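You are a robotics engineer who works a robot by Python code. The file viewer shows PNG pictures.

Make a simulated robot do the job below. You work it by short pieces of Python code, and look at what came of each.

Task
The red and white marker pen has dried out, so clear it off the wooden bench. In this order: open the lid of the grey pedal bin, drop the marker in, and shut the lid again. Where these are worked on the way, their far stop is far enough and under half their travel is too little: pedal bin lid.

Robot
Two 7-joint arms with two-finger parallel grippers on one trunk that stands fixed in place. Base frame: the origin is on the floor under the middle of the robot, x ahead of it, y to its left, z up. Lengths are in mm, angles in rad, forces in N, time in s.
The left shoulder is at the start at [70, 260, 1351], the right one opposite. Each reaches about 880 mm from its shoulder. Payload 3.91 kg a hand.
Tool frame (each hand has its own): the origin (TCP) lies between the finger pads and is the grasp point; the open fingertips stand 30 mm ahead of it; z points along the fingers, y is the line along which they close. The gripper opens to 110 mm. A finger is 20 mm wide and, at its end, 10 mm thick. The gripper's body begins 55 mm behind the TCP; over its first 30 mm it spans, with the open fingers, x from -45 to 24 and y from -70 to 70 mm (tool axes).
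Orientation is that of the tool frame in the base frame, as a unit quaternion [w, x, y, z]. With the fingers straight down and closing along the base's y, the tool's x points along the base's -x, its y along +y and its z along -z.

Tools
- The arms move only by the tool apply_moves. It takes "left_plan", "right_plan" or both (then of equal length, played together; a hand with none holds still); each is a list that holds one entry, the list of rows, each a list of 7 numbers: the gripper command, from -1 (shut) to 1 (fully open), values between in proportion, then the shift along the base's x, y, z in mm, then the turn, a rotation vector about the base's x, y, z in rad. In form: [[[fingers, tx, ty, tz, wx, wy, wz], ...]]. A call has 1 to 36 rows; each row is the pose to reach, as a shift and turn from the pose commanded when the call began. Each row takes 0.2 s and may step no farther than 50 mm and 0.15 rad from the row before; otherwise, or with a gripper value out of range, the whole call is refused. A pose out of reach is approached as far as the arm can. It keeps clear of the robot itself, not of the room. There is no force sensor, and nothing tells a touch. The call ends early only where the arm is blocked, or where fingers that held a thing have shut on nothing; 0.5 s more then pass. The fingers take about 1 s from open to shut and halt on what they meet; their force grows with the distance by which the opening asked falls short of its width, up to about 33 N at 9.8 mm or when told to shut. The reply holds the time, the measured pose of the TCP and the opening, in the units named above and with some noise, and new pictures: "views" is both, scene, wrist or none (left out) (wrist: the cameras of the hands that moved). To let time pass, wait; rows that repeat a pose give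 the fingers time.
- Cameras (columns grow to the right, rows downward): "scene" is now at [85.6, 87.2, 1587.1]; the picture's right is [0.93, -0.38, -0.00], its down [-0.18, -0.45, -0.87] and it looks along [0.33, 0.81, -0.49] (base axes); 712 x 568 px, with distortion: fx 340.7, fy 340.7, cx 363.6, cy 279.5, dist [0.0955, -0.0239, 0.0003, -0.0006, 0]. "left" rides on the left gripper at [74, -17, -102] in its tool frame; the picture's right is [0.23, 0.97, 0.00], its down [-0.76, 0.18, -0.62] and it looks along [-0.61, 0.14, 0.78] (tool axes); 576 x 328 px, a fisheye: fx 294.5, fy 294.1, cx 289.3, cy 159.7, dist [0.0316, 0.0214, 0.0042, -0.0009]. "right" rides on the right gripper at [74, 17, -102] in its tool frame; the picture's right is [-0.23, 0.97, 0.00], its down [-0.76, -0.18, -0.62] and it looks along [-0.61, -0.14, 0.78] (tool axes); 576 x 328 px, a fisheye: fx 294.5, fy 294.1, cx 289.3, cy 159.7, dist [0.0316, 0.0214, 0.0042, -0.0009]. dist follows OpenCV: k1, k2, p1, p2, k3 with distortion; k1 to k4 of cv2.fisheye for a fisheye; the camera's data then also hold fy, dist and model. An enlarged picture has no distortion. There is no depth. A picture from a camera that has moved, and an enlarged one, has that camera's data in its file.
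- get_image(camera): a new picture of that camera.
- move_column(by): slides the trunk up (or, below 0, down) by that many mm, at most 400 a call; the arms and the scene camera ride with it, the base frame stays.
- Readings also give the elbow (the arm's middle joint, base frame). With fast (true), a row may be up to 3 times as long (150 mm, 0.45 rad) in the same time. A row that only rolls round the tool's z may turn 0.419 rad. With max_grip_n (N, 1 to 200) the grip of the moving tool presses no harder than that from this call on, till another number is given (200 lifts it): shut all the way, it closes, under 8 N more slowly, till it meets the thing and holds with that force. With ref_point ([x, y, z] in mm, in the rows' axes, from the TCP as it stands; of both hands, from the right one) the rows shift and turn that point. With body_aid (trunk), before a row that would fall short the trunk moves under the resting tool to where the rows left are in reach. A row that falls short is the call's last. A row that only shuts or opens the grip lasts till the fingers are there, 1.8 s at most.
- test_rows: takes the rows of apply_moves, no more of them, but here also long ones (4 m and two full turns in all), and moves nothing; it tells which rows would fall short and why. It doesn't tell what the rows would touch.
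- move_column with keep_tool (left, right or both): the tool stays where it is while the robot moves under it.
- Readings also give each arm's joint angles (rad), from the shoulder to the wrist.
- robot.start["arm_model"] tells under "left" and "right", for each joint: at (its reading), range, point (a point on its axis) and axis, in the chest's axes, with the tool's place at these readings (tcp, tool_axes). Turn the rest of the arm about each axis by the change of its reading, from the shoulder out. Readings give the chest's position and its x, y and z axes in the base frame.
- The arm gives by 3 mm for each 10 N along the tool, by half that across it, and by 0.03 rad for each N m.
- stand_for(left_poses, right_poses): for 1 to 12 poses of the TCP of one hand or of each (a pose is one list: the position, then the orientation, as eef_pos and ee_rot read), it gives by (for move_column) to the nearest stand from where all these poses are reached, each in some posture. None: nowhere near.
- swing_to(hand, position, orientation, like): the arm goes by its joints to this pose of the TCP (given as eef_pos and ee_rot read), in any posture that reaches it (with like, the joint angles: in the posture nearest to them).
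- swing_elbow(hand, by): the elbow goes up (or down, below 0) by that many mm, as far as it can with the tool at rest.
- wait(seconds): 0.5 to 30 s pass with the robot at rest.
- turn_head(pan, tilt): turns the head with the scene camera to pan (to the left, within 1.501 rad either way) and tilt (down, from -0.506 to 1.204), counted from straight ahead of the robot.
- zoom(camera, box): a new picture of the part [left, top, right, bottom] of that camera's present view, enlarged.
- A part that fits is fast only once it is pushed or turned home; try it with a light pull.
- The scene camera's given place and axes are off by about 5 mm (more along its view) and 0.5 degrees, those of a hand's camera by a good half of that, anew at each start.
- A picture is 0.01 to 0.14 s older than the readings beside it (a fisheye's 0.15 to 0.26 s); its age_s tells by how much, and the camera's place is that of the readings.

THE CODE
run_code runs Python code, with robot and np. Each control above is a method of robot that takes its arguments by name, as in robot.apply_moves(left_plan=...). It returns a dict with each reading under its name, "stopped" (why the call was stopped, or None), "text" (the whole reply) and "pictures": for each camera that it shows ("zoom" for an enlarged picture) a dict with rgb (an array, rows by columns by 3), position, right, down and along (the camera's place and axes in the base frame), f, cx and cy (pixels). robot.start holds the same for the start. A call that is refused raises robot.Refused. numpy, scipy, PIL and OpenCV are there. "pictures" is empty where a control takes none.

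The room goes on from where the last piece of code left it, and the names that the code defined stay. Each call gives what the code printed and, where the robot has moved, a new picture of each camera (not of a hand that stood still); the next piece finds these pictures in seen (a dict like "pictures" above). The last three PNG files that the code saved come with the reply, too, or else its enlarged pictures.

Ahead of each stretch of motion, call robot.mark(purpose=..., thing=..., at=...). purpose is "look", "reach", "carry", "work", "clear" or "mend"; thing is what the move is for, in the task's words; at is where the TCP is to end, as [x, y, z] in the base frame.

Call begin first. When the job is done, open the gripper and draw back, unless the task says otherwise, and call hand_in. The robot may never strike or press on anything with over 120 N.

Request:
begin()

```text
The code runs in /workdir/runs/start0.
clock: 0.0
left_eef_pos: [340.1, 404.6, 1652.2]
left_ee_rot: [0.0, 0.0, 1.0, 0.0]
left_grip_width: 109.8
left_joint angles: [2.92, -0.218, 2.3, 1.265, -0.798, 2.011, 1.576]
left_elbow: [172.6, 201.5, 1709.9]
right_eef_pos: [313.2, 46.4, 1601.3]
right_ee_rot: [0.0, -0.001, 1.0, -0.001]
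right_grip_width: 110.0
right_joint angles: [2.695, -0.08, -1.941, 1.114, 1.093, 2.011, -0.92]
right_elbow: [242.6, -201.3, 1684.2]
trunk travel left (down, up): [-861.0, 79.0]
chest position: [0.7, 1.3, 1352.5]
chest axes: [[1.0, 0.0002, -0.0001], [-0.0002, 1.0, -0.0001], [0.0001, 0.0001, 1.0]]
head pan, tilt: [1.183, 0.508]
at 0 s; pictures: scene, right, left
```

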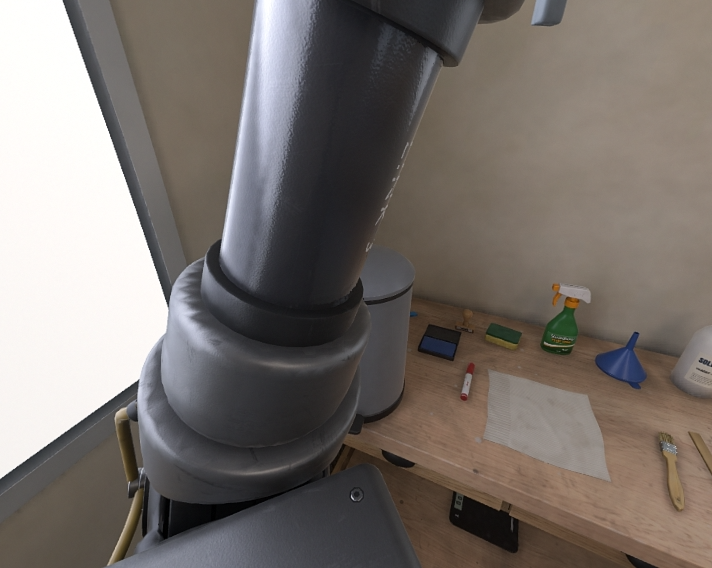

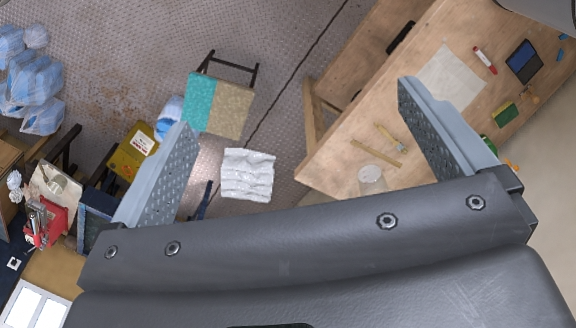

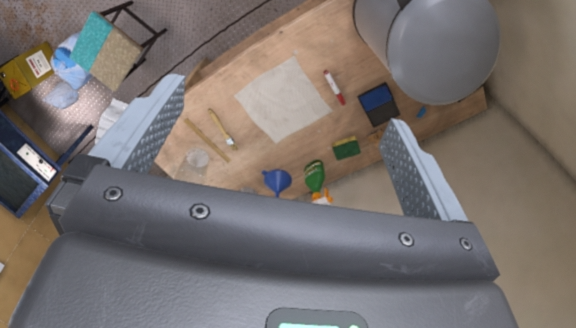

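```python
import json
from PIL import Image
s=robot.start
print(s.keys())
print(s['text'])
print(s['arm_model'])
for k,v in s['pictures'].items():
    print(k,{a:b for a,b in v.items() if a!='rgb'})
z1=robot.zoom(camera='scene',box=[320,230,560,470])
z2=robot.zoom(camera='left',box=[300,0,520,150])
z3=robot.zoom(camera='right',box=[420,0,576,120])
for z in (z1,z2,z3):
    print({a:b for a,b in z['pictures']['zoom'].items() if a!='rgb'}, z['pictures']['zoom']['rgb'].shape)
```

```text
dict_keys(['stopped', 'text', 'clock', 'left_eef_pos', 'left_ee_rot', 'left_grip_width', 'left_joint angles', 'left_elbow', 'right_eef_pos', 'right_ee_rot', 'right_grip_width', 'right_joint angles', 'right_elbow', 'trunk travel left (down, up)', 'chest position', 'chest axes', 'head pan, tilt', 'pictures', 'arm_model'])
clock: 0.0
left_eef_pos: [340.1, 404.6, 1652.2]
left_ee_rot: [0.0, 0.0, 1.0, 0.0]
left_grip_width: 109.8
left_joint angles: [2.92, -0.218, 2.3, 1.265, -0.798, 2.011, 1.576]
left_elbow: [172.6, 201.5, 1709.9]
right_eef_pos: [313.2, 46.4, 1601.3]
right_ee_rot: [0.0, -0.001, 1.0, -0.001]
right_grip_width: 110.0
right_joint angles: [2.695, -0.08, -1.941, 1.114, 1.093, 2.011, -0.92]
right_elbow: [242.6, -201.3, 1684.2]
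trunk travel left (down, up): [-861.0, 79.0]
chest position: [0.7, 1.3, 1352.5]
chest axes: [[1.0, 0.0002, -0.0001], [-0.0002, 1.0, -0.0001], [0.0001, 0.0001, 1.0]]
head pan, tilt: [1.183, 0.508]
{'left': {'at': [2.92063, -0.21817, 2.30034, 1.26536, -0.79692, 2.00992, 1.57603], 'range': [[-1.15192, 2.96706], [-0.40143, 2.56563], [-2.56563, 2.56563], [0.03491, 2.51327], [-1.46608, 1.46608], [-2.00713, 2.00713], [-3.00197, 3.00197]], 'point': [[69.8, 187.6, 0.1], [69.8, 260.0, 0.1], [94.1, 235.4, 108.2], [172.1, 200.6, 360.9], [338.7, 333.4, 458.0], [339.0, 403.6, 491.0], [339.0, 403.6, 436.0]], 'axis': [[0.0, -1.0, -0.0001], [-0.9757, 0.0, 0.2191], [-0.2139, 0.2165, -0.9525], [-0.6957, 0.6508, 0.3042], [0.0022, 0.4254, -0.905], [-1.0, 0.005, -0.0001], [-0.0001, -0.0003, 1.0]], 'slides': [False, False, False, False, False, False, False], 'tcp': [339.1, 403.6, 301.0], 'tool_axes': [[-1.0, -0.0002, -0.0001], [-0.0002, 1.0, 0.0003], [0.0001, 0.0003, -1.0]]}, 'right': {'at': [2.69409, -0.07959, -1.94028, 1.11422, 1.09223, 2.00992, -0.91996], 'range': [[-1.15192, 2.96706], [-0.40143, 2.56563], [-2.56563, 2.56563], [0.03491, 2.51327], [-1.46608, 1.46608], [-2.00713, 2.00713], [-3.00197, 3.00197]], 'point': [[69.8, -187.9, 0.1], [69.8, -260.3, 0.1], [118.8, -251.3, 102.1], [242.1, -201.4, 333.2], [355.4, -10.1, 406.8], [312.9, 45.7, 439.7], [312.9, 45.7, 384.7]], 'axis': [[0.0, -1.0, -0.0001], [0.9016, 0.0, -0.4326], [0.4313, 0.0794, 0.8987], [-0.8531, 0.36, 0.3776], [0.2577, -0.3384, 0.905], [-0.7955, -0.6059, -0.0001], [-0.0001, 0.0002, -1.0]], 'slides': [False, False, False, False, False, False, False], 'tcp': [312.9, 45.7, 249.7], 'tool_axes': [[-1.0, -0.0001, 0.0001], [-0.0001, 1.0, 0.0002], [-0.0001, 0.0002, -1.0]]}}
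scene {'position': array([  85.6,   87.2, 1587.1]), 'right': array([ 9.262e-01, -3.771e-01, -1.000e-04]), 'down': array([-0.1837, -0.4509, -0.8735]), 'along': array([ 0.3294,  0.809 , -0.4869]), 'f': 340.7, 'cx': 363.6, 'cy': 279.5, 'fy': 340.7, 'dist': array([ 0.0955, -0.0239,  0.0003, -0.0006,  0.    ]), 'model': 'radial', 'age_s': 0.045}
right {'position': array([ 240. ,   64. , 1705.6]), 'right': array([2.262e-01, 9.741e-01, 8.000e-04]), 'down': array([ 0.763 , -0.1777,  0.6214]), 'along': array([ 0.6055, -0.1399, -0.7835]), 'f': 294.5, 'cx': 289.3, 'cy': 159.7, 'fy': 294.1, 'dist': array([ 0.0316,  0.0214,  0.0042, -0.0009]), 'model': 'fisheye', 'age_s': 0.199}
left {'position': array([ 265.5,  386.1, 1754. ]), 'right': array([-0.2271,  0.9739,  0.0012]), 'down': array([0.7624, 0.1771, 0.6224]), 'along': array([ 0.6059,  0.1423, -0.7826]), 'f': 294.5, 'cx': 289.3, 'cy': 159.7, 'fy': 294.1, 'dist': array([ 0.0316,  0.0214,  0.0042, -0.0009]), 'model': 'fisheye', 'age_s': 0.226}
{'position': array([  85.6,   87.2, 1587.1]), 'right': array([ 9.262e-01, -3.771e-01, -1.000e-04]), 'down': array([-0.1837, -0.4509, -0.8735]), 'along': array([ 0.3294,  0.809 , -0.4869]), 'f': 829.1, 'cx': 176.4, 'cy': 119.9, 'age_s': 0.045} (571, 712, 3)
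{'position': array([ 265.5,  386.1, 1754. ]), 'right': array([-0.2271,  0.9739,  0.0012]), 'down': array([0.7624, 0.1771, 0.6224]), 'along': array([ 0.6059,  0.1423, -0.7826]), 'f': 559.8, 'cx': -20.5, 'cy': 503.6, 'age_s': 0.226} (576, 576, 3)
{'position': array([ 240. ,   64. , 1705.6]), 'right': array([2.262e-01, 9.741e-01, 8.000e-04]), 'down': array([ 0.763 , -0.1777,  0.6214]), 'along': array([ 0.6055, -0.1399, -0.7835]), 'f': 555.2, 'cx': -263.7, 'cy': 562.1, 'age_s': 0.199} (576, 576, 3)
at 0 s; pictures: 002_zoom.png, 003_zoom.png, 004_zoom.png
```

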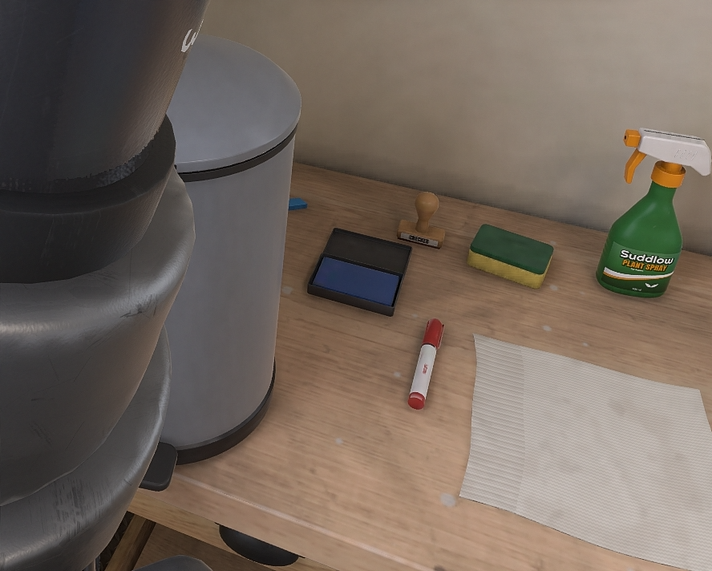

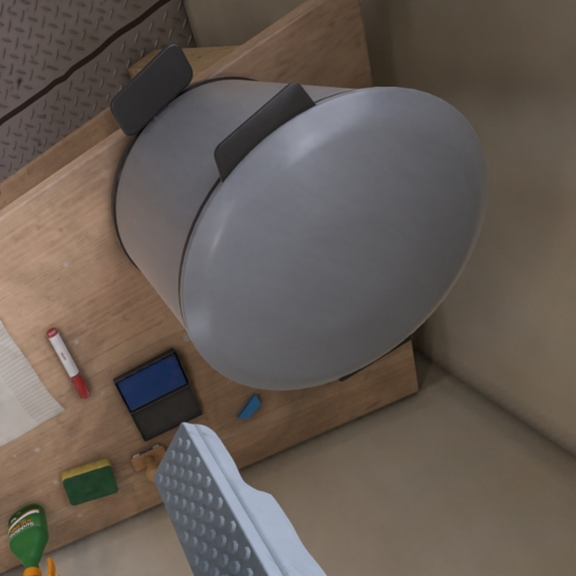

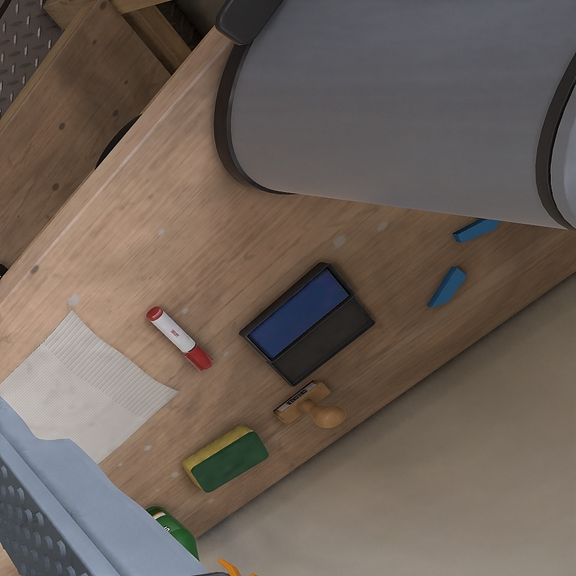

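```python
import cv2
def ray(p,u,v):
    f=p['f'];fy=p.get('fy',f)
    if 'dist' in p and p.get('model')=='fisheye':
        K=np.array([[f,0,p['cx']],[0,fy,p['cy']],[0,0,1.]])
        x,y=cv2.fisheye.undistortPoints(np.array([[[u,v]]],float),K,np.array(p['dist'],float))[0,0]
    elif 'dist' in p:
        K=np.array([[f,0,p['cx']],[0,fy,p['cy']],[0,0,1.]])
        x,y=cv2.undistortPoints(np.array([[[u,v]]],float),K,np.array(p['dist'],float))[0,0]
    else:
        x,y=(u-p['cx'])/f,(v-p['cy'])/fy
    d=np.array(p['right'])*x+np.array(p['down'])*y+np.array(p['along'])
    return np.array(p['position'],float),d/np.linalg.norm(d)
def proj(p,P):
    P=np.atleast_2d(np.array(P,float))-p['position']
    c=np.stack([P@p['right'],P@p['down'],P@p['along']],1)
    f=p['f'];fy=p.get('fy',f)
    K=np.array([[f,0,p['cx']],[0,fy,p['cy']],[0,0,1.]])
    if p.get('model')=='fisheye':
        return cv2.fisheye.projectPoints(c[:,None,:],np.zeros(3),np.zeros(3),K,np.array(p['dist'],float))[0][:,0]
    return cv2.projectPoints(c,np.zeros(3),np.zeros(3),K,np.array(p.get('dist',np.zeros(5)),float))[0][:,0]
def tri(*rs):
    A=np.zeros((3,3));b=np.zeros(3)
    for o,d in rs:
        M=np.eye(3)-np.outer(d,d);A+=M;b+=M@o
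    P=np.linalg.solve(A,b)
    return P.round(1),[round(float(np.linalg.norm(np.cross(P-o,d))),1) for o,d in rs]
def onz(r,z):
    o,d=r;return (o+d*(z-o[2])/d[2]).round(1)
S,L,R=[z['pictures']['zoom'] for z in (z1,z2,z3)]
print('marker butt',tri(ray(S,416,402),ray(L,52,332),ray(R,154,313)))
print('marker cap',tri(ray(S,436,323),ray(L,84,394),ray(R,205,366)))
print('cloth corner',tri(ray(S,474,335),ray(L,64,410),ray(R,178,391)))
print('cloth corner2',tri(ray(S,460,496),ray(R,73,311)))
print('ink corner',tri(ray(S,308,285),ray(L,174,348),ray(R,329,263)))
za=robot.zoom(camera='left',box=[335,0,435,60])
zb=robot.zoom(camera='scene',box=[335,380,425,460])
zc=robot.zoom(camera='right',box=[470,0,576,60])
A_,B_,C_=[z['pictures']['zoom'] for z in (za,zb,zc)]
for p in (A_,B_,C_): print(p['f'],p['cx'],p['cy'],p['rgb'].shape)
```

```text
marker butt (array([571.7, 580.6, 882.4]), [4.8, 2.8, 5.2])
marker cap (array([661.8, 665. , 891.2]), [4.7, 2.7, 6.0])
cloth corner (array([705.1, 646.4, 874.6]), [4.8, 2.9, 5.4])
cloth corner2 (array([565.2, 495.3, 835.1]), [2.9, 2.9])
ink corner (array([547.6, 774.1, 901.6]), [4.8, 2.8, 6.6])
1348.6 -218.3 962.0 (576, 576, 3)
2533.3 235.4 -739.1 (571, 712, 3)
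725.9 -521.7 738.0 (576, 576, 3)
at 0 s; pictures: 005_zoom.png, 006_zoom.png, 007_zoom.png
```

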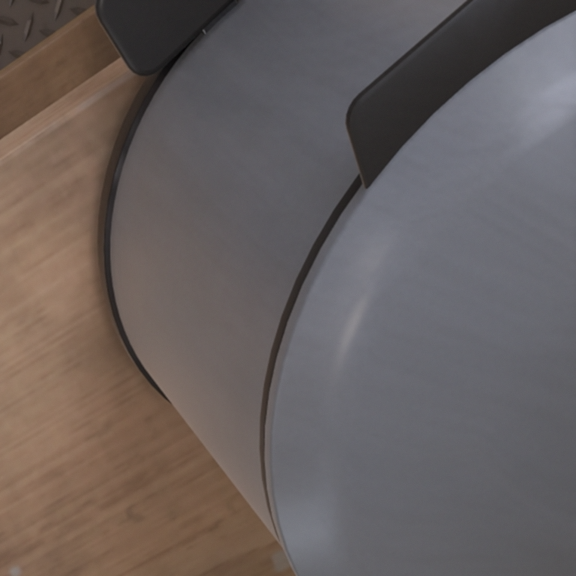

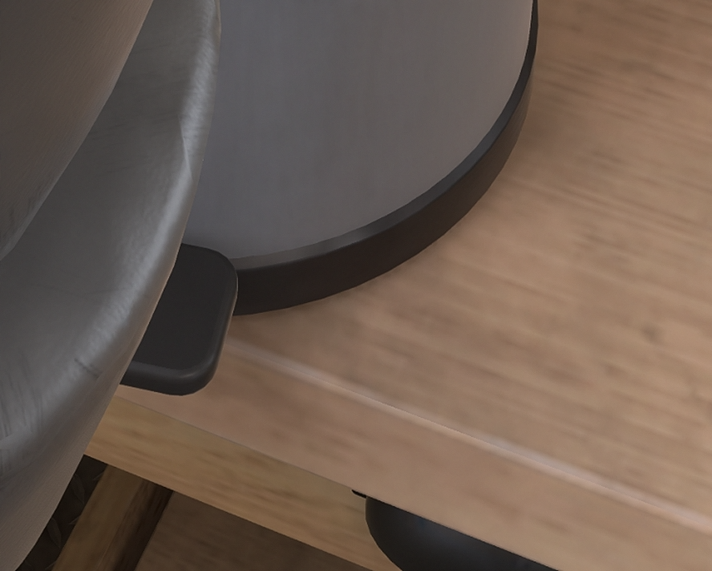

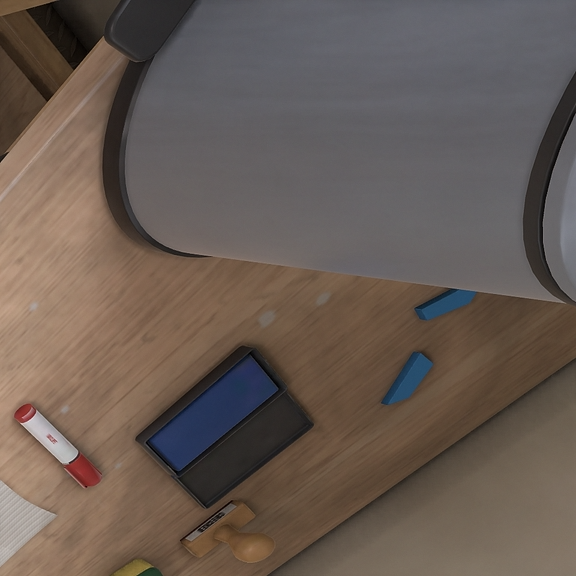

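```python
zt=875
print('bench front edge L',[onz(ray(L,*p),zt) for p in [(0,213),(115,137),(240,48),(305,0)]])
print('bench left edge L',[onz(ray(L,*p),zt) for p in [(360,0),(372,85),(412,340),(418,392)]])
print('bench back edge L',[onz(ray(L,*p),zt) for p in [(418,392),(245,470),(60,558)]])
print('front edge S',[onz(ray(S,*p),zt) for p in [(180,475),(410,570)]])
print('front edge R',[onz(ray(R,*p),zt) for p in [(0,285),(215,32)]])
print('base L',[onz(ray(L,*p),zt+20) for p in [(136,268),(120,240),(113,205),(118,170),(135,140),(215,79),(250,79)]])
print('base S',[onz(ray(S,*p),zt) for p in [(180,464),(220,455),(255,430),(272,400)]])
print('base R',[onz(ray(R,*p),zt) for p in [(232,45),(216,100),(215,140),(228,175),(260,191)]])
print('pedal corner front right',tri(ray(L,112,103),ray(B_,203,380),ray(C_,108,35)))
print('pedal corner back right',tri(ray(A_,141,72),ray(B_,229,260),ray(C_,145,57)))
lidL=[(222,180),(200,220),(186,262),(182,310),(195,352),(225,378),(275,390),(340,378),(400,338),(450,285),(478,228),(486,170),(472,125),(440,97),(390,87),(340,94),(290,120),(250,152)]
lidS=[(200,36),(240,42),(275,64),(297,92),(300,118),(285,142),(250,160),(210,170),(180,172)]
from scipy.optimize import least_squares
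def res(x):
    out=[]
    for P,pts in ((L,lidL),(S,lidS)):
        for q in pts:
            o,d=ray(P,*q);w=o+d*(x[2]-o[2])/d[2]
            out.append(np.hypot(w[0]-x[0],w[1]-x[1])-x[3])
    return out
r=least_squares(res,[350,750,1250,120]);print(r.x,np.round(r.fun,1))
zl=r.x[2]
print('tab',[onz(ray(L,*p),zl) for p in [(222,180),(215,148),(296,83),(315,103)]])
print('hinge',[onz(ray(L,*p),zl) for p in [(341,381),(411,338)]])
print('pedal',[onz(ray(L,*p),905) for p in [(108,102),(172,41),(195,78),(130,138)]])
```

```text
bench front edge L [array([425.9, 454.5, 875. ]), array([303.7, 579.7, 875. ]), array([183.5, 694. , 875. ]), array([126.6, 745.9, 875. ])]
bench left edge L [array([112. , 808.6, 875. ]), array([178.5, 874.3, 875. ]), array([ 454.9, 1155.1,  875. ]), array([ 533.4, 1230.3,  875. ])]
bench back edge L [array([ 533.4, 1230.3,  875. ]), array([ 750.8, 1022.9,  875. ]), array([1053.7,  750.8,  875. ])]
front edge S [array([296.3, 595.2, 875. ]), array([449.1, 426.5, 875. ])]
front edge R [array([492.3, 376.6, 875. ]), array([283.5, 588.9, 875. ])]
base L [array([447.7, 665.8, 895. ]), array([417.2, 628.4, 895. ]), array([377.3, 602. , 895. ]), array([336.5, 593. , 895. ]), array([300. , 601.7, 895. ]), array([219. , 672.2, 895. ]), array([209.3, 713.9, 895. ])]
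base S [array([301.2, 607.2, 875. ]), array([343.2, 601.7, 875. ]), array([390.6, 616.4, 875. ]), array([426.3, 645.6, 875. ])]
base R [array([299.1, 610.2, 875. ]), array([346. , 606.8, 875. ]), array([385.9, 616.6, 875. ]), array([427. , 642.3, 875. ]), array([454.1, 686.4, 875. ])]
pedal corner front right (array([270.2, 554.9, 924.6]), [2.6, 5.0, 6.1])
pedal corner back right (array([292.4, 585.8, 929.6]), [3.6, 5.5, 3.3])
[ 333.10080579  711.77534838 1240.052766    124.70812453] [-1.1 -3.1 -3.9 -2.7 -0.6 -1.6 -2.2 -0.9 -4.9 -2.8 -2.  -0.6  0.2 -0.2
 -1.4 -0.9 -2.6 -3.  10.7 12.  -4.2 -8.  -2.8  4.   6.6  8.3  7.5]
tab [array([ 295.6,  594. , 1240.1]), array([ 276.9,  577.9, 1240.1]), array([ 226.3,  616.4, 1240.1]), array([ 233.8,  637. , 1240.1])]
hinge [array([ 429.1,  796.1, 1240.1]), array([ 374.8,  833.4, 1240.1])]
pedal [array([270.2, 551.1, 905. ]), array([198.6, 602.7, 905. ]), array([224.1, 644.8, 905. ]), array([299. , 592.1, 905. ])]
at 0 s; pictures: none, as the robot has not moved
```

```python
from scipy.spatial.transform import Rotation as Rot
def quat(M):
    q=Rot.from_matrix(M).as_quat();return [float(q[3]),float(q[0]),float(q[1]),float(q[2])]
def mat(q): return Rot.from_quat([q[1],q[2],q[3],q[0]]).as_matrix()
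def ori(az,pitch,roll=0):
    # fingers point toward azimuth az (deg), pitched down by pitch; roll 0: tool x (camera side) up/forward
    a,p=np.radians([az,pitch])
    z=np.array([np.cos(a)*np.cos(p),np.sin(a)*np.cos(p),-np.sin(p)])
    x=np.array([np.cos(a)*np.sin(p),np.sin(a)*np.sin(p),np.cos(p)])
    M=np.stack([x,np.cross(z,x),z],1)
    return M@Rot.from_rotvec([0,0,np.radians(roll)]).as_matrix()
for pitch in (10,20,30,45):
  for az in (78,90,105):
    for roll in (0,90):
        M=ori(az,pitch,roll);tip=np.array([265,575,915.])
        p=tip-30*M[:,2]
        try:
            r=robot.stand_for(right_poses=[list(p)+quat(M)])
            print(pitch,az,roll,r['text'])
        except Exception as e: print(pitch,az,roll,e)
```

```text
10 78 0 by: None
10 78 90 by: None
10 90 0 by: None
10 90 90 by: None
10 105 0 by: None
10 105 90 by: None
20 78 0 by: None
20 78 90 by: None
20 90 0 by: None
20 90 90 by: None
20 105 0 by: None
20 105 90 by: None
30 78 0 by: None
30 78 90 by: None
30 90 0 by: None
30 90 90 by: None
30 105 0 by: None
30 105 90 by: None
45 78 0 by: None
45 78 90 by: None
45 90 0 by: None
45 90 90 by: None
45 105 0 by: None
45 105 90 by: None
at 0 s; pictures: scene
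```

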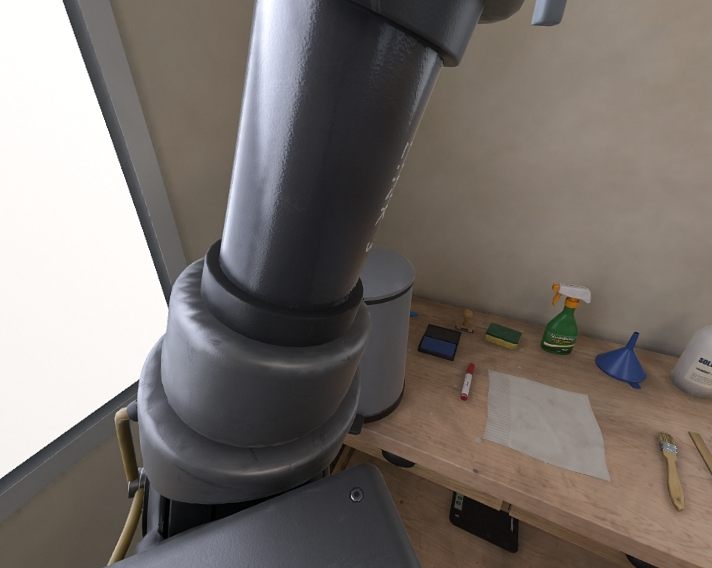

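```python
zd=robot.zoom(camera='left',box=[440,50,520,120])
ze=robot.zoom(camera='left',box=[380,0,460,40])
zf=robot.zoom(camera='right',box=[500,0,576,40])
```

```text
at 0 s; pictures: 033_zoom.png, 034_zoom.png, 035_zoom.png
```

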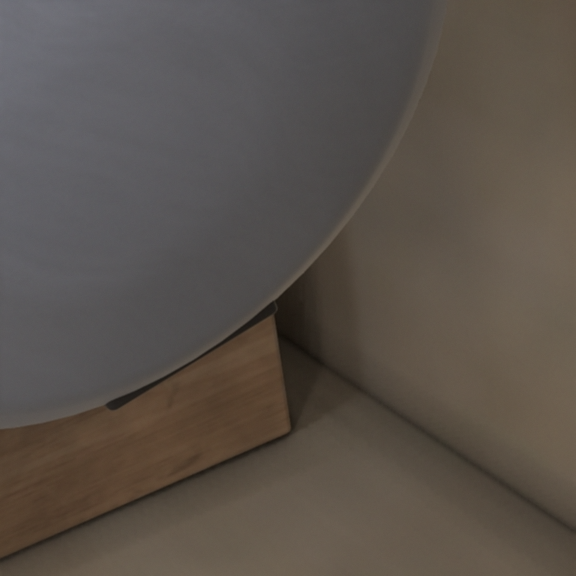

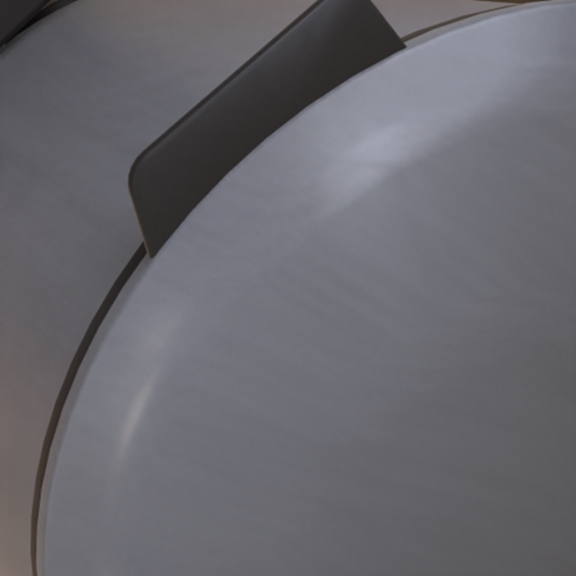

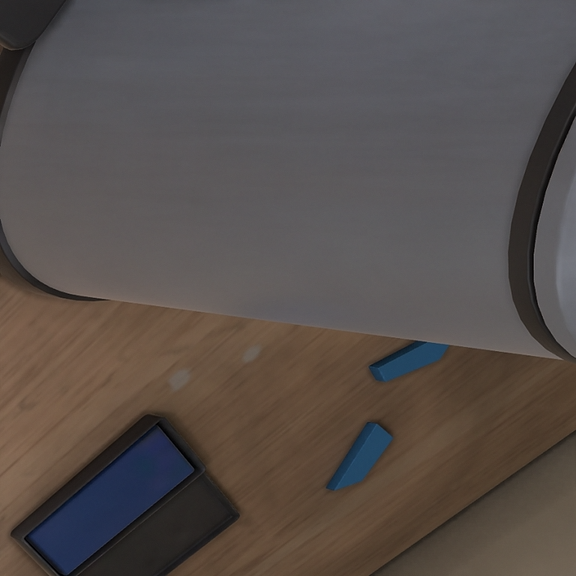

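```python
am=robot.start['arm_model']['left']
q0=np.array(am['at']);rng=np.array(am['range']);PT=np.array(am['point']);AX=np.array(am['axis']);AX/=np.linalg.norm(AX,axis=1)[:,None]
TCP0=np.array(am['tcp']);M0=np.array(am['tool_axes']).T
def fk(q,chest=np.array([0.7,1.3,1352.5])):
    Rm=np.eye(3);t=np.zeros(3);pts=[]
    for i in range(7):
        pts.append(Rm@PT[i]+t+chest)
        Ri=cv2.Rodrigues(AX[i]*(q[i]-q0[i]))[0]
        t=Rm@(PT[i]-Ri@PT[i])+t;Rm=Rm@Ri
    return Rm@TCP0+t+chest,Rm@M0,np.array(pts)
def ik(p,M,qi,cz=1352.5,w=0.5):
    ch=np.array([0.7,1.3,cz]);qi=np.clip(qi,rng[:,0]+1e-3,rng[:,1]-1e-3)
    def f(q):
        a,b,_=fk(q,ch);return np.r_[a-p,300*cv2.Rodrigues(b@M.T)[0].ravel(),w*(q-qi)]
    r=least_squares(f,qi,bounds=(rng[:,0],rng[:,1]),max_nfev=60)
    return r.x,np.linalg.norm(r.fun[:6]),fk(r.x,ch)[2]
np.set_printoptions(precision=2,suppress=True,linewidth=170)
rs=np.random.default_rng(0)
def sols(p,M,cz=1352.5,n=10):
    out=[]
    for i in range(n):
        qi=q0 if i==0 else rs.uniform(rng[:,0],rng[:,1])
        q,e,pts=ik(p,M,qi,cz)
        if e<1.5 and not any(np.abs(q-o[0]).max()<0.4 for o in out): out.append((q,pts,i))
    return out
tip=np.array([262,603,1225.])
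for az,pitch,roll in [(100,15,90),(100,15,-90),(110,15,90),(90,20,90)]:
    M=ori(az,pitch,roll);print(az,pitch,roll,'x',M[:,0])
    for q,pts,i in sols(tip-30*M[:,2],M): print('  ',i,q,'elbow',pts[3].round(),'wrist',pts[5].round())
print('marker')
for pitch in (60,70):
    M=ori(43,pitch,0)
    for q,pts,i in sols(np.array([615,622,880.])-30*M[:,2],M): print('  ',pitch,i,q,'elbow',pts[3].round(),'wrist',pts[5].round())
```

```text
100 15 90 x [0.98 0.17 0.  ]
100 15 -90 x [-0.98 -0.17  0.  ]
110 15 90 x [0.94 0.34 0.  ]
   0 [ 2.02 -0.17  2.57  2.42 -0.7  -0.02  0.26] elbow [ 420.  212. 1493.] wrist [ 335.  403. 1282.]
   1 [ 0.74 -0.12  0.5   2.45  1.42  0.04  0.06] elbow [ 345.  230. 1092.] wrist [ 335.  403. 1282.]
   9 [ 1.79 -0.4   2.15  2.42 -0.22 -0.04  0.21] elbow [ 424.  137. 1413.] wrist [ 335.  403. 1282.]
90 20 90 x [1. 0. 0.]
marker
   60 0 [ 1.5   0.25  2.49  1.12  0.34 -0.1   0.75] elbow [ 430.  374. 1302.] wrist [ 535.  547. 1071.]
   60 2 [ 1.26  0.91 -1.86  1.06 -0.69 -0.34 -0.66] elbow [ 310.  543. 1266.] wrist [ 535.  547. 1071.]
   60 7 [ 0.56  0.25  0.47  1.11  0.42 -1.17  2.93] elbow [ 287.  368. 1059.] wrist [ 535.  547. 1071.]
   60 8 [ 1.11  0.04  1.53  1.03  0.79 -0.5   1.56] elbow [ 408.  308. 1185.] wrist [ 535.  547. 1071.]
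   70 0 [1.5  0.36 2.57 0.94 0.43 0.19 0.69] elbow [ 417.  410. 1304.] wrist [ 560.  571. 1087.]
   70 4 [ 1.43  0.78 -2.3   0.88 -0.65  0.09 -0.47] elbow [ 350.  511. 1292.] wrist [ 560.  571. 1087.]
   70 5 [ 0.65  0.33  0.42  0.95  0.36 -1.31  3.  ] elbow [ 308.  394. 1088.] wrist [ 560.  571. 1087.]
   70 6 [ 0.96  0.81 -0.92  0.71 -1.01 -0.53 -1.26] elbow [ 310.  518. 1209.] wrist [ 560.  571. 1087.]
   70 8 [ 1.01  0.2   1.06  0.72  1.   -0.73  1.93] elbow [ 389.  361. 1172.] wrist [ 560.  571. 1087.]
   70 9 [ 1.34  0.24  2.03  0.82  0.8  -0.04  1.17] elbow [ 419.  378. 1257.] wrist [ 560.  571. 1087.]
at 0 s; pictures: none, as the robot has not moved
```

```python
from scipy.spatial.transform import Slerp
C=np.array([334.,719.]);azb=np.radians(54.5)
nin=np.array([np.cos(azb),np.sin(azb),0]);ax=np.array([np.sin(azb),-np.cos(azb),0])
zl=1232
tip=np.r_[C,zl]-140*nin+12*ax
Ms=ori(115,10,90)
pre=tip-(30+75)*Ms[:,2]+[0,0,8]
print('tip',tip,'pre',pre)
qp,e,pts=ik(pre,Ms,np.array([2.0,-0.2,2.3,2.3,-0.7,0.1,0.3]));print(qp,e,pts[3],pts[5])
def rows_from(poses,grips,p0,R0):
    return [[float(g)]+[float(v) for v in (p-p0)]+[float(v) for v in Rot.from_matrix(M@R0.T).as_rotvec()] for (p,M),g in zip(poses,grips)]
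for s_ in np.linspace(0,1,11):
    p,M,pts=fk(q0+(qp-q0)*s_);print(round(s_,1),p.round(),M[:,2],'elbow',pts[3].round(),'r',np.linalg.norm(p[:2]-C).round())
P0=np.array(robot.start['left_eef_pos']);R0=mat(robot.start['left_ee_rot'])
print('turn',Rot.from_matrix(Ms@R0.T).magnitude())
N=26
sl=Slerp([0,1],Rot.from_matrix([R0,Ms]))
q=q0.copy()
poses=[]
for i in range(1,N+1):
    s_=i/N
    p=P0+(pre-P0)*s_;M=sl(s_).as_matrix();poses.append((p,M))
    q,e,pts=ik(p,M,q);print(i,q,round(e,1),pts[3].round(),pts[5].round())
print(robot.test_rows(left_plan=[rows_from(poses,np.linspace(1,0,N),P0,R0)])['text'])
```

```text
tip [ 262.47  598.06 1232.  ] pre [ 306.17  504.34 1258.23]
[ 2.05 -0.4   2.57  2.33 -0.63  0.35  0.22] 17.097831671893008 [ 397.9   128.93 1492.09] [ 387.75  352.57 1292.37]
0.0 [ 340.  405. 1654.] [ 0.  0. -1.] elbow [ 173.  202. 1713.] r 314.0
0.1 [ 357.  425. 1604.] [-0.17  0.11 -0.98] elbow [ 204.  195. 1702.] r 295.0
0.2 [ 368.  444. 1556.] [-0.32  0.21 -0.92] elbow [ 234.  187. 1687.] r 277.0
0.3 [ 373.  461. 1510.] [-0.45  0.32 -0.84] elbow [ 262.  180. 1670.] r 260.0
0.4 [ 373.  477. 1467.] [-0.54  0.42 -0.73] elbow [ 289.  172. 1650.] r 245.0
0.5 [ 369.  491. 1427.] [-0.6   0.52 -0.61] elbow [ 313.  165. 1628.] r 231.0
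0.6 [ 362.  502. 1389.] [-0.62  0.61 -0.48] elbow [ 335.  158. 1604.] r 219.0
0.7 [ 353.  511. 1353.] [-0.61  0.7  -0.37] elbow [ 355.  151. 1578.] r 209.0
0.8 [ 340.  517. 1319.] [-0.57  0.77 -0.28] elbow [ 372.  143. 1551.] r 202.0
0.9 [ 325.  521. 1287.] [-0.51  0.84 -0.22] elbow [ 386.  136. 1522.] r 199.0
1.0 [ 306.  521. 1258.] [-0.43  0.88 -0.18] elbow [ 398.  129. 1492.] r 200.0
turn 2.808449492256819
1 [ 2.9  -0.22  2.29  1.31 -0.75  1.99  1.51] 0.0 [ 180.  201. 1711.] [ 352.  411. 1827.]
2 [ 2.88 -0.23  2.28  1.36 -0.69  1.97  1.47] 0.0 [ 187.  199. 1709.] [ 364.  416. 1810.]
3 [ 2.86 -0.23  2.28  1.41 -0.62  1.95  1.43] 0.0 [ 194.  198. 1706.] [ 376.  420. 1793.]
4 [ 2.83 -0.24  2.26  1.45 -0.56  1.92  1.39] 0.0 [ 202.  195. 1702.] [ 387.  423. 1774.]
5 [ 2.81 -0.25  2.25  1.49 -0.49  1.89  1.35] 0.0 [ 212.  191. 1698.] [ 399.  425. 1755.]
6 [ 2.77 -0.26  2.22  1.54 -0.41  1.86  1.31] 0.0 [ 223.  186. 1692.] [ 409.  425. 1735.]
7 [ 2.73 -0.28  2.19  1.58 -0.34  1.82  1.26] 0.0 [ 235.  180. 1685.] [ 419.  425. 1714.]
8 [ 2.68 -0.3   2.16  1.62 -0.28  1.78  1.21] 0.0 [ 249.  173. 1676.] [ 429.  424. 1693.]
9 [ 2.63 -0.33  2.12  1.66 -0.22  1.73  1.15] 0.0 [ 264.  164. 1665.] [ 437.  421. 1671.]
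10 [ 2.57 -0.35  2.08  1.71 -0.16  1.68  1.09] 0.0 [ 280.  155. 1651.] [ 444.  418. 1648.]
11 [ 2.51 -0.38  2.05  1.75 -0.16  1.63  0.98] 0.0 [ 295.  146. 1636.] [ 451.  414. 1625.]
12 [ 2.46 -0.4   2.06  1.78 -0.27  1.56  0.81] 0.0 [ 309.  139. 1622.] [ 456.  410. 1602.]
13 [ 2.43 -0.4   2.14  1.82 -0.46  1.49  0.62] 0.0 [ 316.  137. 1614.] [ 459.  405. 1578.]
14 [ 2.42 -0.4   2.21  1.86 -0.55  1.42  0.52] 0.0 [ 321.  137. 1609.] [ 462.  399. 1554.]
15 [ 2.41 -0.4   2.27  1.9  -0.59  1.34  0.46] 0.0 [ 325.  136. 1605.] [ 463.  393. 1530.]
16 [ 2.4  -0.4   2.32  1.94 -0.62  1.26  0.42] 0.0 [ 329.  135. 1601.] [ 462.  386. 1506.]
17 [ 2.38 -0.4   2.37  1.99 -0.64  1.17  0.39] 0.0 [ 333.  133. 1596.] [ 460.  380. 1483.]
18 [ 2.36 -0.4   2.42  2.03 -0.65  1.09  0.36] 0.0 [ 337.  132. 1590.] [ 457.  374. 1459.]
19 [ 2.34 -0.4   2.46  2.07 -0.65  1.01  0.34] 0.0 [ 342.  131. 1584.] [ 452.  367. 1436.]
20 [ 2.32 -0.4   2.5   2.12 -0.66  0.92  0.32] 0.0 [ 348.  130. 1576.] [ 446.  361. 1414.]
21 [ 2.29 -0.4   2.54  2.16 -0.66  0.84  0.3 ] 0.0 [ 354.  130. 1568.] [ 439.  355. 1391.]
22 [ 2.26 -0.4   2.57  2.2  -0.66  0.75  0.29] 1.5 [ 362.  129. 1557.] [ 431.  351. 1370.]
23 [ 2.21 -0.4   2.57  2.23 -0.65  0.65  0.27] 6.4 [ 371.  129. 1542.] [ 422.  352. 1349.]
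24 [ 2.16 -0.4   2.57  2.26 -0.64  0.56  0.25] 10.8 [ 381.  129. 1527.] [ 412.  352. 1330.]
25 [ 2.1  -0.4   2.57  2.29 -0.63  0.46  0.23] 14.3 [ 390.  129. 1510.] [ 400.  352. 1311.]
26 [ 2.05 -0.4   2.57  2.33 -0.63  0.35  0.22] 17.1 [ 398.  129. 1492.] [ 388.  353. 1292.]
every row is in reach
at 0 s; pictures: scene
```

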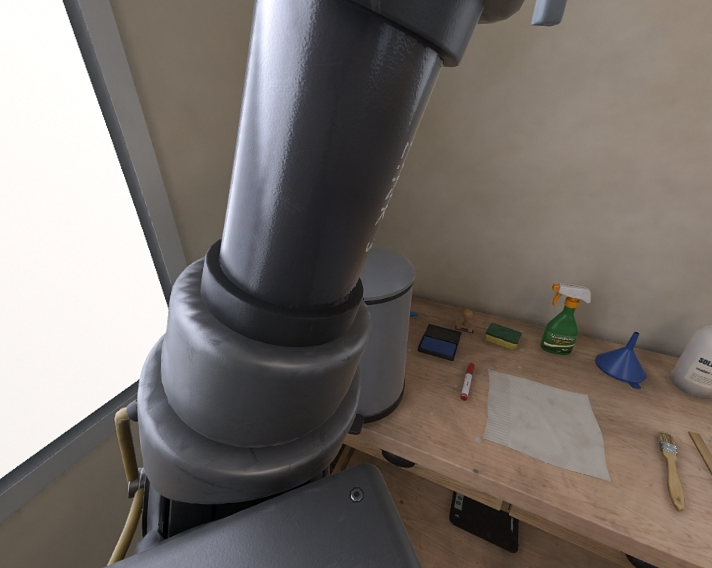

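```python
for az,pitch in [(120,5),(124,5),(124,12),(128,5),(128,12),(132,8)]:
    Ms=ori(az,pitch,90)
    for back in (60,0):
        pre=tip-(30+back)*Ms[:,2]
        qp,e,pts=ik(pre,Ms,np.array([2.0,-0.2,2.3,2.3,-0.7,0.1,0.3]));print(az,pitch,back,qp,round(e,1),pts[3].round(),pts[5].round(),'tip r',np.linalg.norm((pre+30*Ms[:,2]+10*Ms[:,0])[:2]-C).round())
# fit of the dark ring below the lid and of the silhouette
Zf=zf['pictures']['zoom'];Ze=ze['pictures']['zoom'];Zd=zd['pictures']['zoom']
rim=[(L,lidL[:-3]),(S,[(285,142),(250,160),(210,170),(180,172),(300,118)]),(C_,[(574,115),(556,160),(543,215),(545,262),(560,290)])]
def res(x):
    out=[]
    for P,pts in rim:
        for q in pts:
            o,d=ray(P,*q);w=o+d*(x[2]-o[2])/d[2]
            out.append(np.hypot(w[0]-x[0],w[1]-x[1])-x[3])
    return out
r=least_squares(res,[350,750,1250,120]);print(r.x,np.round(r.fun,1))
print('tab',[onz(ray(L,*p),r.x[2]+5) for p in [(222,180),(215,148),(296,83),(315,103)]])
```

```text
120 5 60 [ 1.92 -0.4   2.54  2.25 -0.66  0.47  0.26] 0.0 [ 413.  130. 1450.] [ 402.  357. 1256.] tip r 171.0
120 5 0 [ 1.81 -0.33  2.35  2.27 -0.53  0.29  0.28] 0.0 [ 431.  161. 1416.] [ 372.  408. 1251.] tip r 132.0
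124 5 60 [ 1.9  -0.4   2.48  2.18 -0.62  0.56  0.23] 0.0 [ 416.  132. 1443.] [ 419.  367. 1256.] tip r 168.0
124 5 0 [ 1.86 -0.25  2.44  2.22 -0.64  0.38  0.25] 0.0 [ 433.  185. 1436.] [ 385.  416. 1251.] tip r 132.0
124 12 60 [ 2.   -0.4   2.45  2.21 -0.51  0.52  0.19] 0.0 [ 405.  133. 1478.] [ 416.  371. 1290.] tip r 167.0
124 12 0 [ 1.91 -0.29  2.34  2.25 -0.45  0.34  0.21] 0.0 [ 426.  174. 1454.] [ 383.  420. 1278.] tip r 132.0
128 5 60 [ 1.87 -0.39  2.42  2.12 -0.57  0.66  0.2 ] 0.0 [ 419.  135. 1434.] [ 434.  378. 1256.] tip r 164.0
128 5 0 [ 1.83 -0.27  2.36  2.17 -0.56  0.48  0.23] 0.0 [ 434.  180. 1424.] [ 397.  425. 1251.] tip r 131.0
128 12 60 [ 1.96 -0.4   2.39  2.15 -0.46  0.62  0.18] 0.0 [ 410.  135. 1468.] [ 431.  382. 1290.] tip r 163.0
128 12 0 [ 1.92 -0.26  2.35  2.2  -0.47  0.44  0.2 ] 0.0 [ 427.  185. 1458.] [ 395.  429. 1278.] tip r 131.0
132 8 60 [ 1.91 -0.35  2.42  2.07 -0.58  0.72  0.16] 0.0 [ 420.  152. 1451.] [ 448.  392. 1271.] tip r 160.0
132 8 0 [ 1.85 -0.26  2.33  2.13 -0.5   0.55  0.2 ] 0.0 [ 434.  187. 1435.] [ 408.  436. 1263.] tip r 131.0
[ 332.95  716.78 1232.71  124.36] [ 1.1 -0.7 -1.3  0.3  2.6  1.7  0.9  1.8 -2.7 -1.1 -0.7  0.5  1.2  0.7 -0.3  2.3  2.4  2.7  1.2 -1.3 -4.  -3.7 -2.6 -0.9  0.1]
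tab [array([ 295.7,  594.9, 1237.7]), array([ 276.9,  578.8, 1237.7]), array([ 226.1,  617.4, 1237.7]), array([ 233.6,  638.2, 1237.7])]
at 0 s; pictures: none, as the robot has not moved
```

```python
C=np.array([333.,717.])
Ms=ori(122,6,90)
pre=np.array([262.,598,1236])-(30+65)*Ms[:,2]
qp,e,pts=ik(pre,Ms,np.array([2.0,-0.2,2.3,2.3,-0.7,0.1,0.3]));print(pre,qp,e)
def ease(N,a=0.2):
    t=(np.arange(N)+0.5)/N;v=np.minimum(1,np.minimum(t,1-t)/a);s=np.cumsum(v);return s/s[-1]
ss=ease(26,0.15)
poses=[fk(q0+(qp-q0)*s_)[:2] for s_ in ss];poses[-1]=(pre,Ms)
body=np.array([[x,y,z] for x,y,z in [(10,65,30),(10,-65,30),(-10,65,30),(-10,-65,30),(24,70,-55),(24,-70,-55),(-45,70,-55),(-45,-70,-55),(105,20,-85),(105,-55,-85)]],float)
print('min r',min(np.linalg.norm((p+body@M.T)[:,:2]-C,axis=1).min() for p,M in poses))
G=50/55-1
rows=rows_from(poses,1+(G-1)*np.minimum(1,ss*1.5),P0,R0)
t=robot.test_rows(left_plan=[rows])['text'];print(t)
if 'every row' in t:
    robot.mark(purpose='reach',thing='pedal bin lid',at=[float(v) for v in pre])
    r=robot.apply_moves(left_plan=[rows]);print(r['text'])
    Pc,Rc=pre.copy(),Ms.copy()
```

```text
[ 312.07  517.88 1245.93] [ 1.95 -0.4   2.54  2.22 -0.65  0.53  0.23] 0.0008890425927751786
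min r 165.84973844307245
every row is in reach
clock: 7.9
left_eef_pos: [310.9, 517.0, 1245.9]
left_ee_rot: [-0.642, 0.714, 0.204, -0.189]
left_grip_width: 50.0
left_joint angles: [0.738, -0.29, 0.447, 2.206, 1.321, 0.489, 0.361]
left_elbow: [336.4, 163.4, 1096.0]
right_eef_pos: [313.4, 46.3, 1601.2]
right_ee_rot: [0.0, -0.001, 1.0, -0.001]
right_grip_width: 110.0
right_joint angles: [2.695, -0.08, -1.944, 1.117, 1.098, 2.007, -0.916]
right_elbow: [242.6, -201.3, 1684.2]
left joints allow a turn about the tool's z of: [3.316, -0.349]
trunk travel left (down, up): [-861.0, 79.0]
chest position: [-1.4, -0.2, 1352.2]
chest axes: [[1.0, 0.0, -0.0002], [0.0, 1.0, -0.0001], [0.0002, 0.0001, 1.0]]
head pan, tilt: [1.183, 0.508]
at 8 s; pictures: scene, left
```

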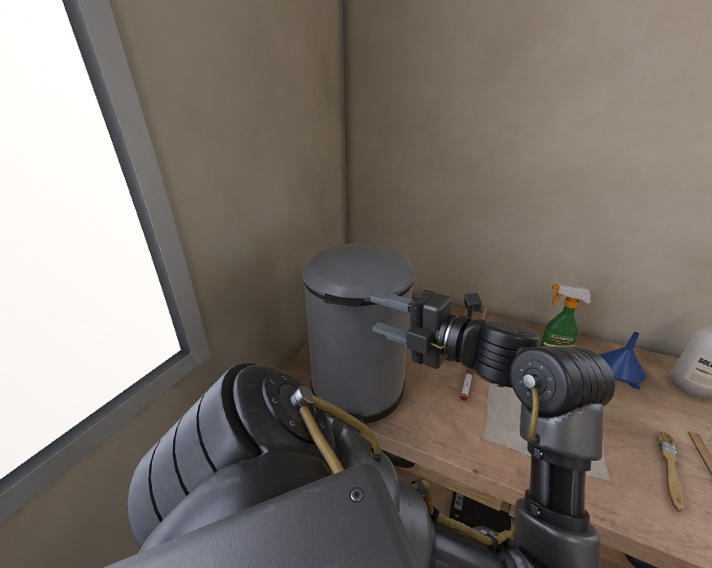

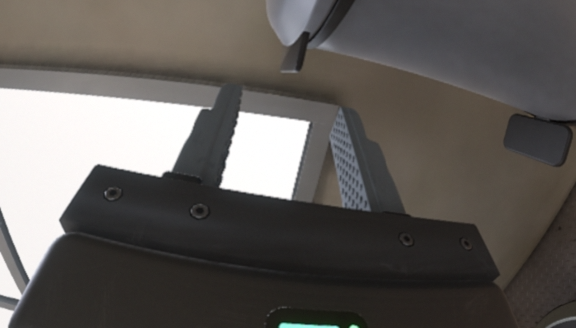

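```python
W1=seen['left']
S2=robot.zoom(camera='scene',box=[295,230,425,345])['pictures']['zoom']
L2=robot.zoom(camera='left',box=[220,0,370,130])['pictures']['zoom']
```

```text
at 8 s; pictures: 041_zoom.png, 042_zoom.png
```

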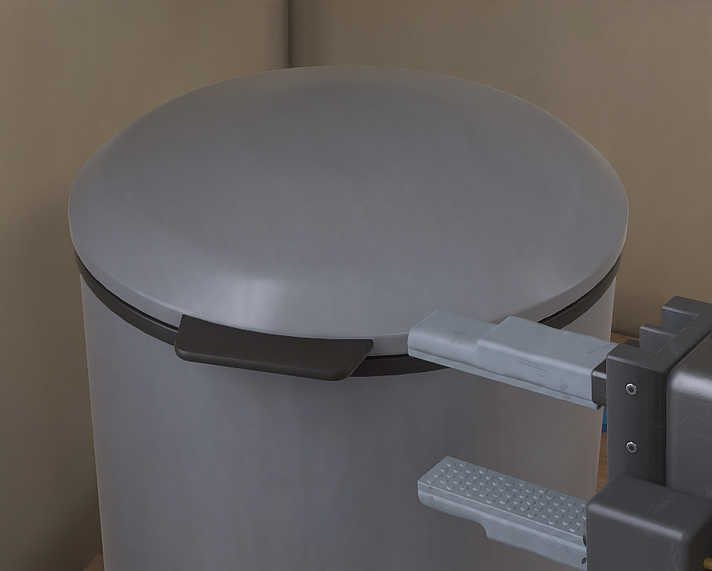

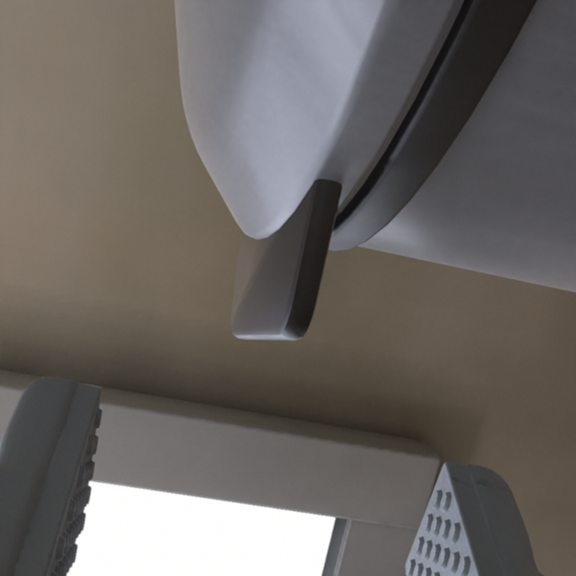

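```python
print('root R',tri(ray(S2,373,340),ray(L2,317,180),ray(L,222,180)),tri(ray(L2,317,180),ray(L,222,180)),tri(ray(S2,373,340),ray(L2,317,180)))
print('outer R',tri(ray(S2,342,374),ray(L2,286,335),ray(L,214,148)),tri(ray(L2,286,335),ray(L,214,148)))
print('outer L',tri(ray(S2,174,349),ray(L2,232,335),ray(L,297,81)),tri(ray(L2,232,335),ray(L,297,81)))
print('root L',tri(ray(S2,183,314),ray(L,315,103)))
Pm=np.array(r['left_eef_pos']);Rm=mat(r['left_ee_rot'])
ft=np.array([[10,25,30],[-10,25,30],[10,-25,30],[-10,-25,30]],float)@Rm.T+Pm
print(ft);print(proj(S2,ft));print(proj(L2,ft))
# lid's lower edge
rim=[(S2,[(80,259),(100,284),(130,307),(170,326),(385,357),(560,312),(590,291),(615,262)]),(L2,[(463,0),(440,50),(410,105),(380,160),(345,207)]),(C_,[(574,115),(556,160),(543,215),(545,262),(560,290)])]
def res(x):
    out=[];a=np.linspace(0,2*np.pi,3000);ring=np.stack([x[0]+x[3]*np.cos(a),x[1]+x[3]*np.sin(a),0*a+x[2]],1)
    for P,pts in rim:
        for q in pts:
            o,d=ray(P,*q);w=o+d*(x[2]-o[2])/d[2]
            out.append(np.sign(np.hypot(w[0]-x[0],w[1]-x[1])-x[3])*np.linalg.norm(np.cross(ring-o,d),axis=1).min())
    return out
rr=least_squares(res,[333,717,1232,124]);print(rr.x,np.round(rr.fun,1))
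```

```text
root R (array([ 295.5,  598. , 1236.7]), [2.4, 1.4, 2.5]) (array([ 296.7,  596.8, 1236.1]), [1.5, 1.5]) (array([ 294.9,  601. , 1236.3]), [0.6, 0.6])
outer R (array([ 276.4,  581.1, 1236.4]), [2.4, 1.1, 2.5]) (array([ 277.8,  579.8, 1235.9]), [1.2, 1.2])
outer L (array([ 223. ,  619.7, 1236.8]), [3.1, 1.1, 2.4]) (array([ 224.8,  618.2, 1236.1]), [0.0, 0.0])
root L (array([ 231.9,  637. , 1242.4]), [2.2, 2.2])
[[ 304.6   545.26 1217.85]
 [ 287.7   534.57 1218.01]
 [ 302.17  549.85 1267.58]
 [ 285.27  539.16 1267.74]]
[[454.77 454.21]
 [424.28 480.8 ]
 [446.38 334.55]
 [414.59 359.2 ]]
[[446.99 456.61]
 [404.4  566.77]
 [108.88 382.95]
 [ 90.92 504.09]]
[ 335.07  728.58 1224.85  126.05] [-0.2 -0.3 -0.1 -0.3  0.8  1.1  0.7  0.2 -0.2  0.1  0.1  0.9  1.9 -1.9 -1.8 -1.3 -0.2  0.6]
at 8 s; pictures: none, as the robot has not moved
```

```python
azb=np.radians(54.4);nin=np.array([np.cos(azb),np.sin(azb),0]);ax=np.array([np.sin(azb),-np.cos(azb),0]);up=np.array([0,0,1.])
T=np.array([250.5,600,1231.])   # tab outer edge, underside
H=T+270*nin-5*up
GAP=34
def RL(th): return Rot.from_rotvec(-ax*np.radians(th)).as_matrix()
def lidpose(th,u=6,h=0,lat=5,gap=GAP):
    # the lower finger's tip edge lies u inward of the tab's edge and h above its underside
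    k=np.clip(th/95,0,1.15)
    a=0.38+0.10*k;b=-0.03+0.48*k
    z=a*nin+b*up-np.sqrt(1-a*a-b*b)*ax
    y=-up-(-up@z)*z;y/=np.linalg.norm(y)
    M=np.stack([np.cross(y,z),y,z],1)
    p=T+u*nin+h*up+lat*ax-M@np.array([0,gap/2,30])
    return H+RL(th)@(p-H),RL(th)@M
cam=np.array([[x,y,z] for x in (55,100) for y in (-45,-17,10) for z in (-90,-130)],float)
bod=np.array([[x,y,-55] for x in (24,-45) for y in (-70,-35,0,35,70)],float)
q=np.array(r['left_joint angles'])
Cl=T+146*nin
for th in range(0,111,10):
    p,M=lidpose(th);q,e,pts=ik(p,M,q)
    f=lambda X:np.linalg.norm((((p+X@M.T)-H)@RL(th)+H-Cl)[:,:2],axis=1).min().round()-126
    print(th,p.round(),M[:,2],q,round(e,1),pts[3].round(),'cam',f(cam),'body',f(bod))
pin,Min=lidpose(0,h=-13)
def lerp(pa,Ma,pb,Mb,ss):
    sl=Slerp([0,1],Rot.from_matrix([Ma,Mb]));return [(pa+(pb-pa)*s_,sl(min(1,s_)).as_matrix()) for s_ in ss]
poses=lerp(Pc,Rc,pin,Min,ease(5,0.3))
print(Pc,pin)
print(robot.test_rows(left_plan=[rows_from(poses+[lidpose(t) for t in range(0,106,5)],[-0.4]*40,Pc,Rc)])['text'])
```

```text
0 [ 274.  577. 1249.] [-0.53  0.85 -0.03] [ 0.68 -0.16  0.56  2.25  1.22  0.32  0.33] 0.0 [ 329.  217. 1078.] cam 52.0 body 48.0
10 [ 278.  582. 1295.] [-0.52  0.85 -0.05] [ 0.8  -0.11  0.52  2.27  1.22  0.3   0.01] 0.0 [ 361.  234. 1109.] cam 55.0 body 50.0
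20 [ 288.  594. 1339.] [-0.51  0.86 -0.07] [ 0.93 -0.06  0.5   2.24  1.22  0.28 -0.26] 0.0 [ 391.  253. 1149.] cam 57.0 body 49.0
30 [ 301.  612. 1380.] [-0.49  0.87 -0.1 ] [ 1.07 -0.01  0.49  2.16  1.24  0.26 -0.48] 0.0 [ 415.  274. 1195.] cam 58.0 body 47.0
40 [ 318.  635. 1417.] [-0.47  0.87 -0.14] [ 1.22  0.03  0.52  2.04  1.22  0.25 -0.65] 0.0 [ 434.  287. 1246.] cam 60.0 body 46.0
50 [ 338.  663. 1449.] [-0.45  0.87 -0.19] [ 1.37  0.05  0.59  1.87  1.19  0.27 -0.78] 0.0 [ 445.  297. 1301.] cam 61.0 body 44.0
60 [ 361.  695. 1475.] [-0.43  0.87 -0.25] [ 1.52  0.08  0.66  1.67  1.17  0.31 -0.86] 0.0 [ 447.  312. 1356.] cam 62.0 body 42.0
70 [ 386.  730. 1493.] [-0.41  0.86 -0.32] [ 1.67  0.13  0.76  1.42  1.16  0.39 -0.91] 0.0 [ 439.  333. 1413.] cam 62.0 body 40.0
80 [ 413.  767. 1504.] [-0.39  0.83 -0.39] [ 1.85  0.21  0.9   1.1   1.14  0.54 -0.91] 0.0 [ 415.  366. 1473.] cam 63.0 body 38.0
90 [ 440.  806. 1508.] [-0.38  0.79 -0.47] [ 2.1   0.38  1.23  0.62  1.06  0.93 -0.93] 0.0 [ 360.  430. 1532.] cam 64.0 body 35.0
100 [ 467.  844. 1504.] [-0.37  0.74 -0.56] [ 2.11  0.61  1.87  0.18  0.    1.45 -1.91] 2.1 [ 326.  504. 1494.] cam 65.0 body 33.0
110 [ 493.  882. 1492.] [-0.38  0.67 -0.64] [ 2.1   0.65  1.95  0.18  0.    1.42 -2.02] 46.9 [ 322.  513. 1485.] cam 66.0 body 31.0
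[ 312.07  517.88 1245.93] [ 273.7   576.99 1235.89]
left hand would fall short: row 26, 27 (row 26: the arm is stretched; short by 6.0 mm and 0.017 rad; no clear posture reaches the last pose from here; it does with the tool turned by [0.175, -0.262, -0.419] rad about the base axes; with body_aid the robot looks for a place from which the rows are in reach)
at 8 s; pictures: scene
```

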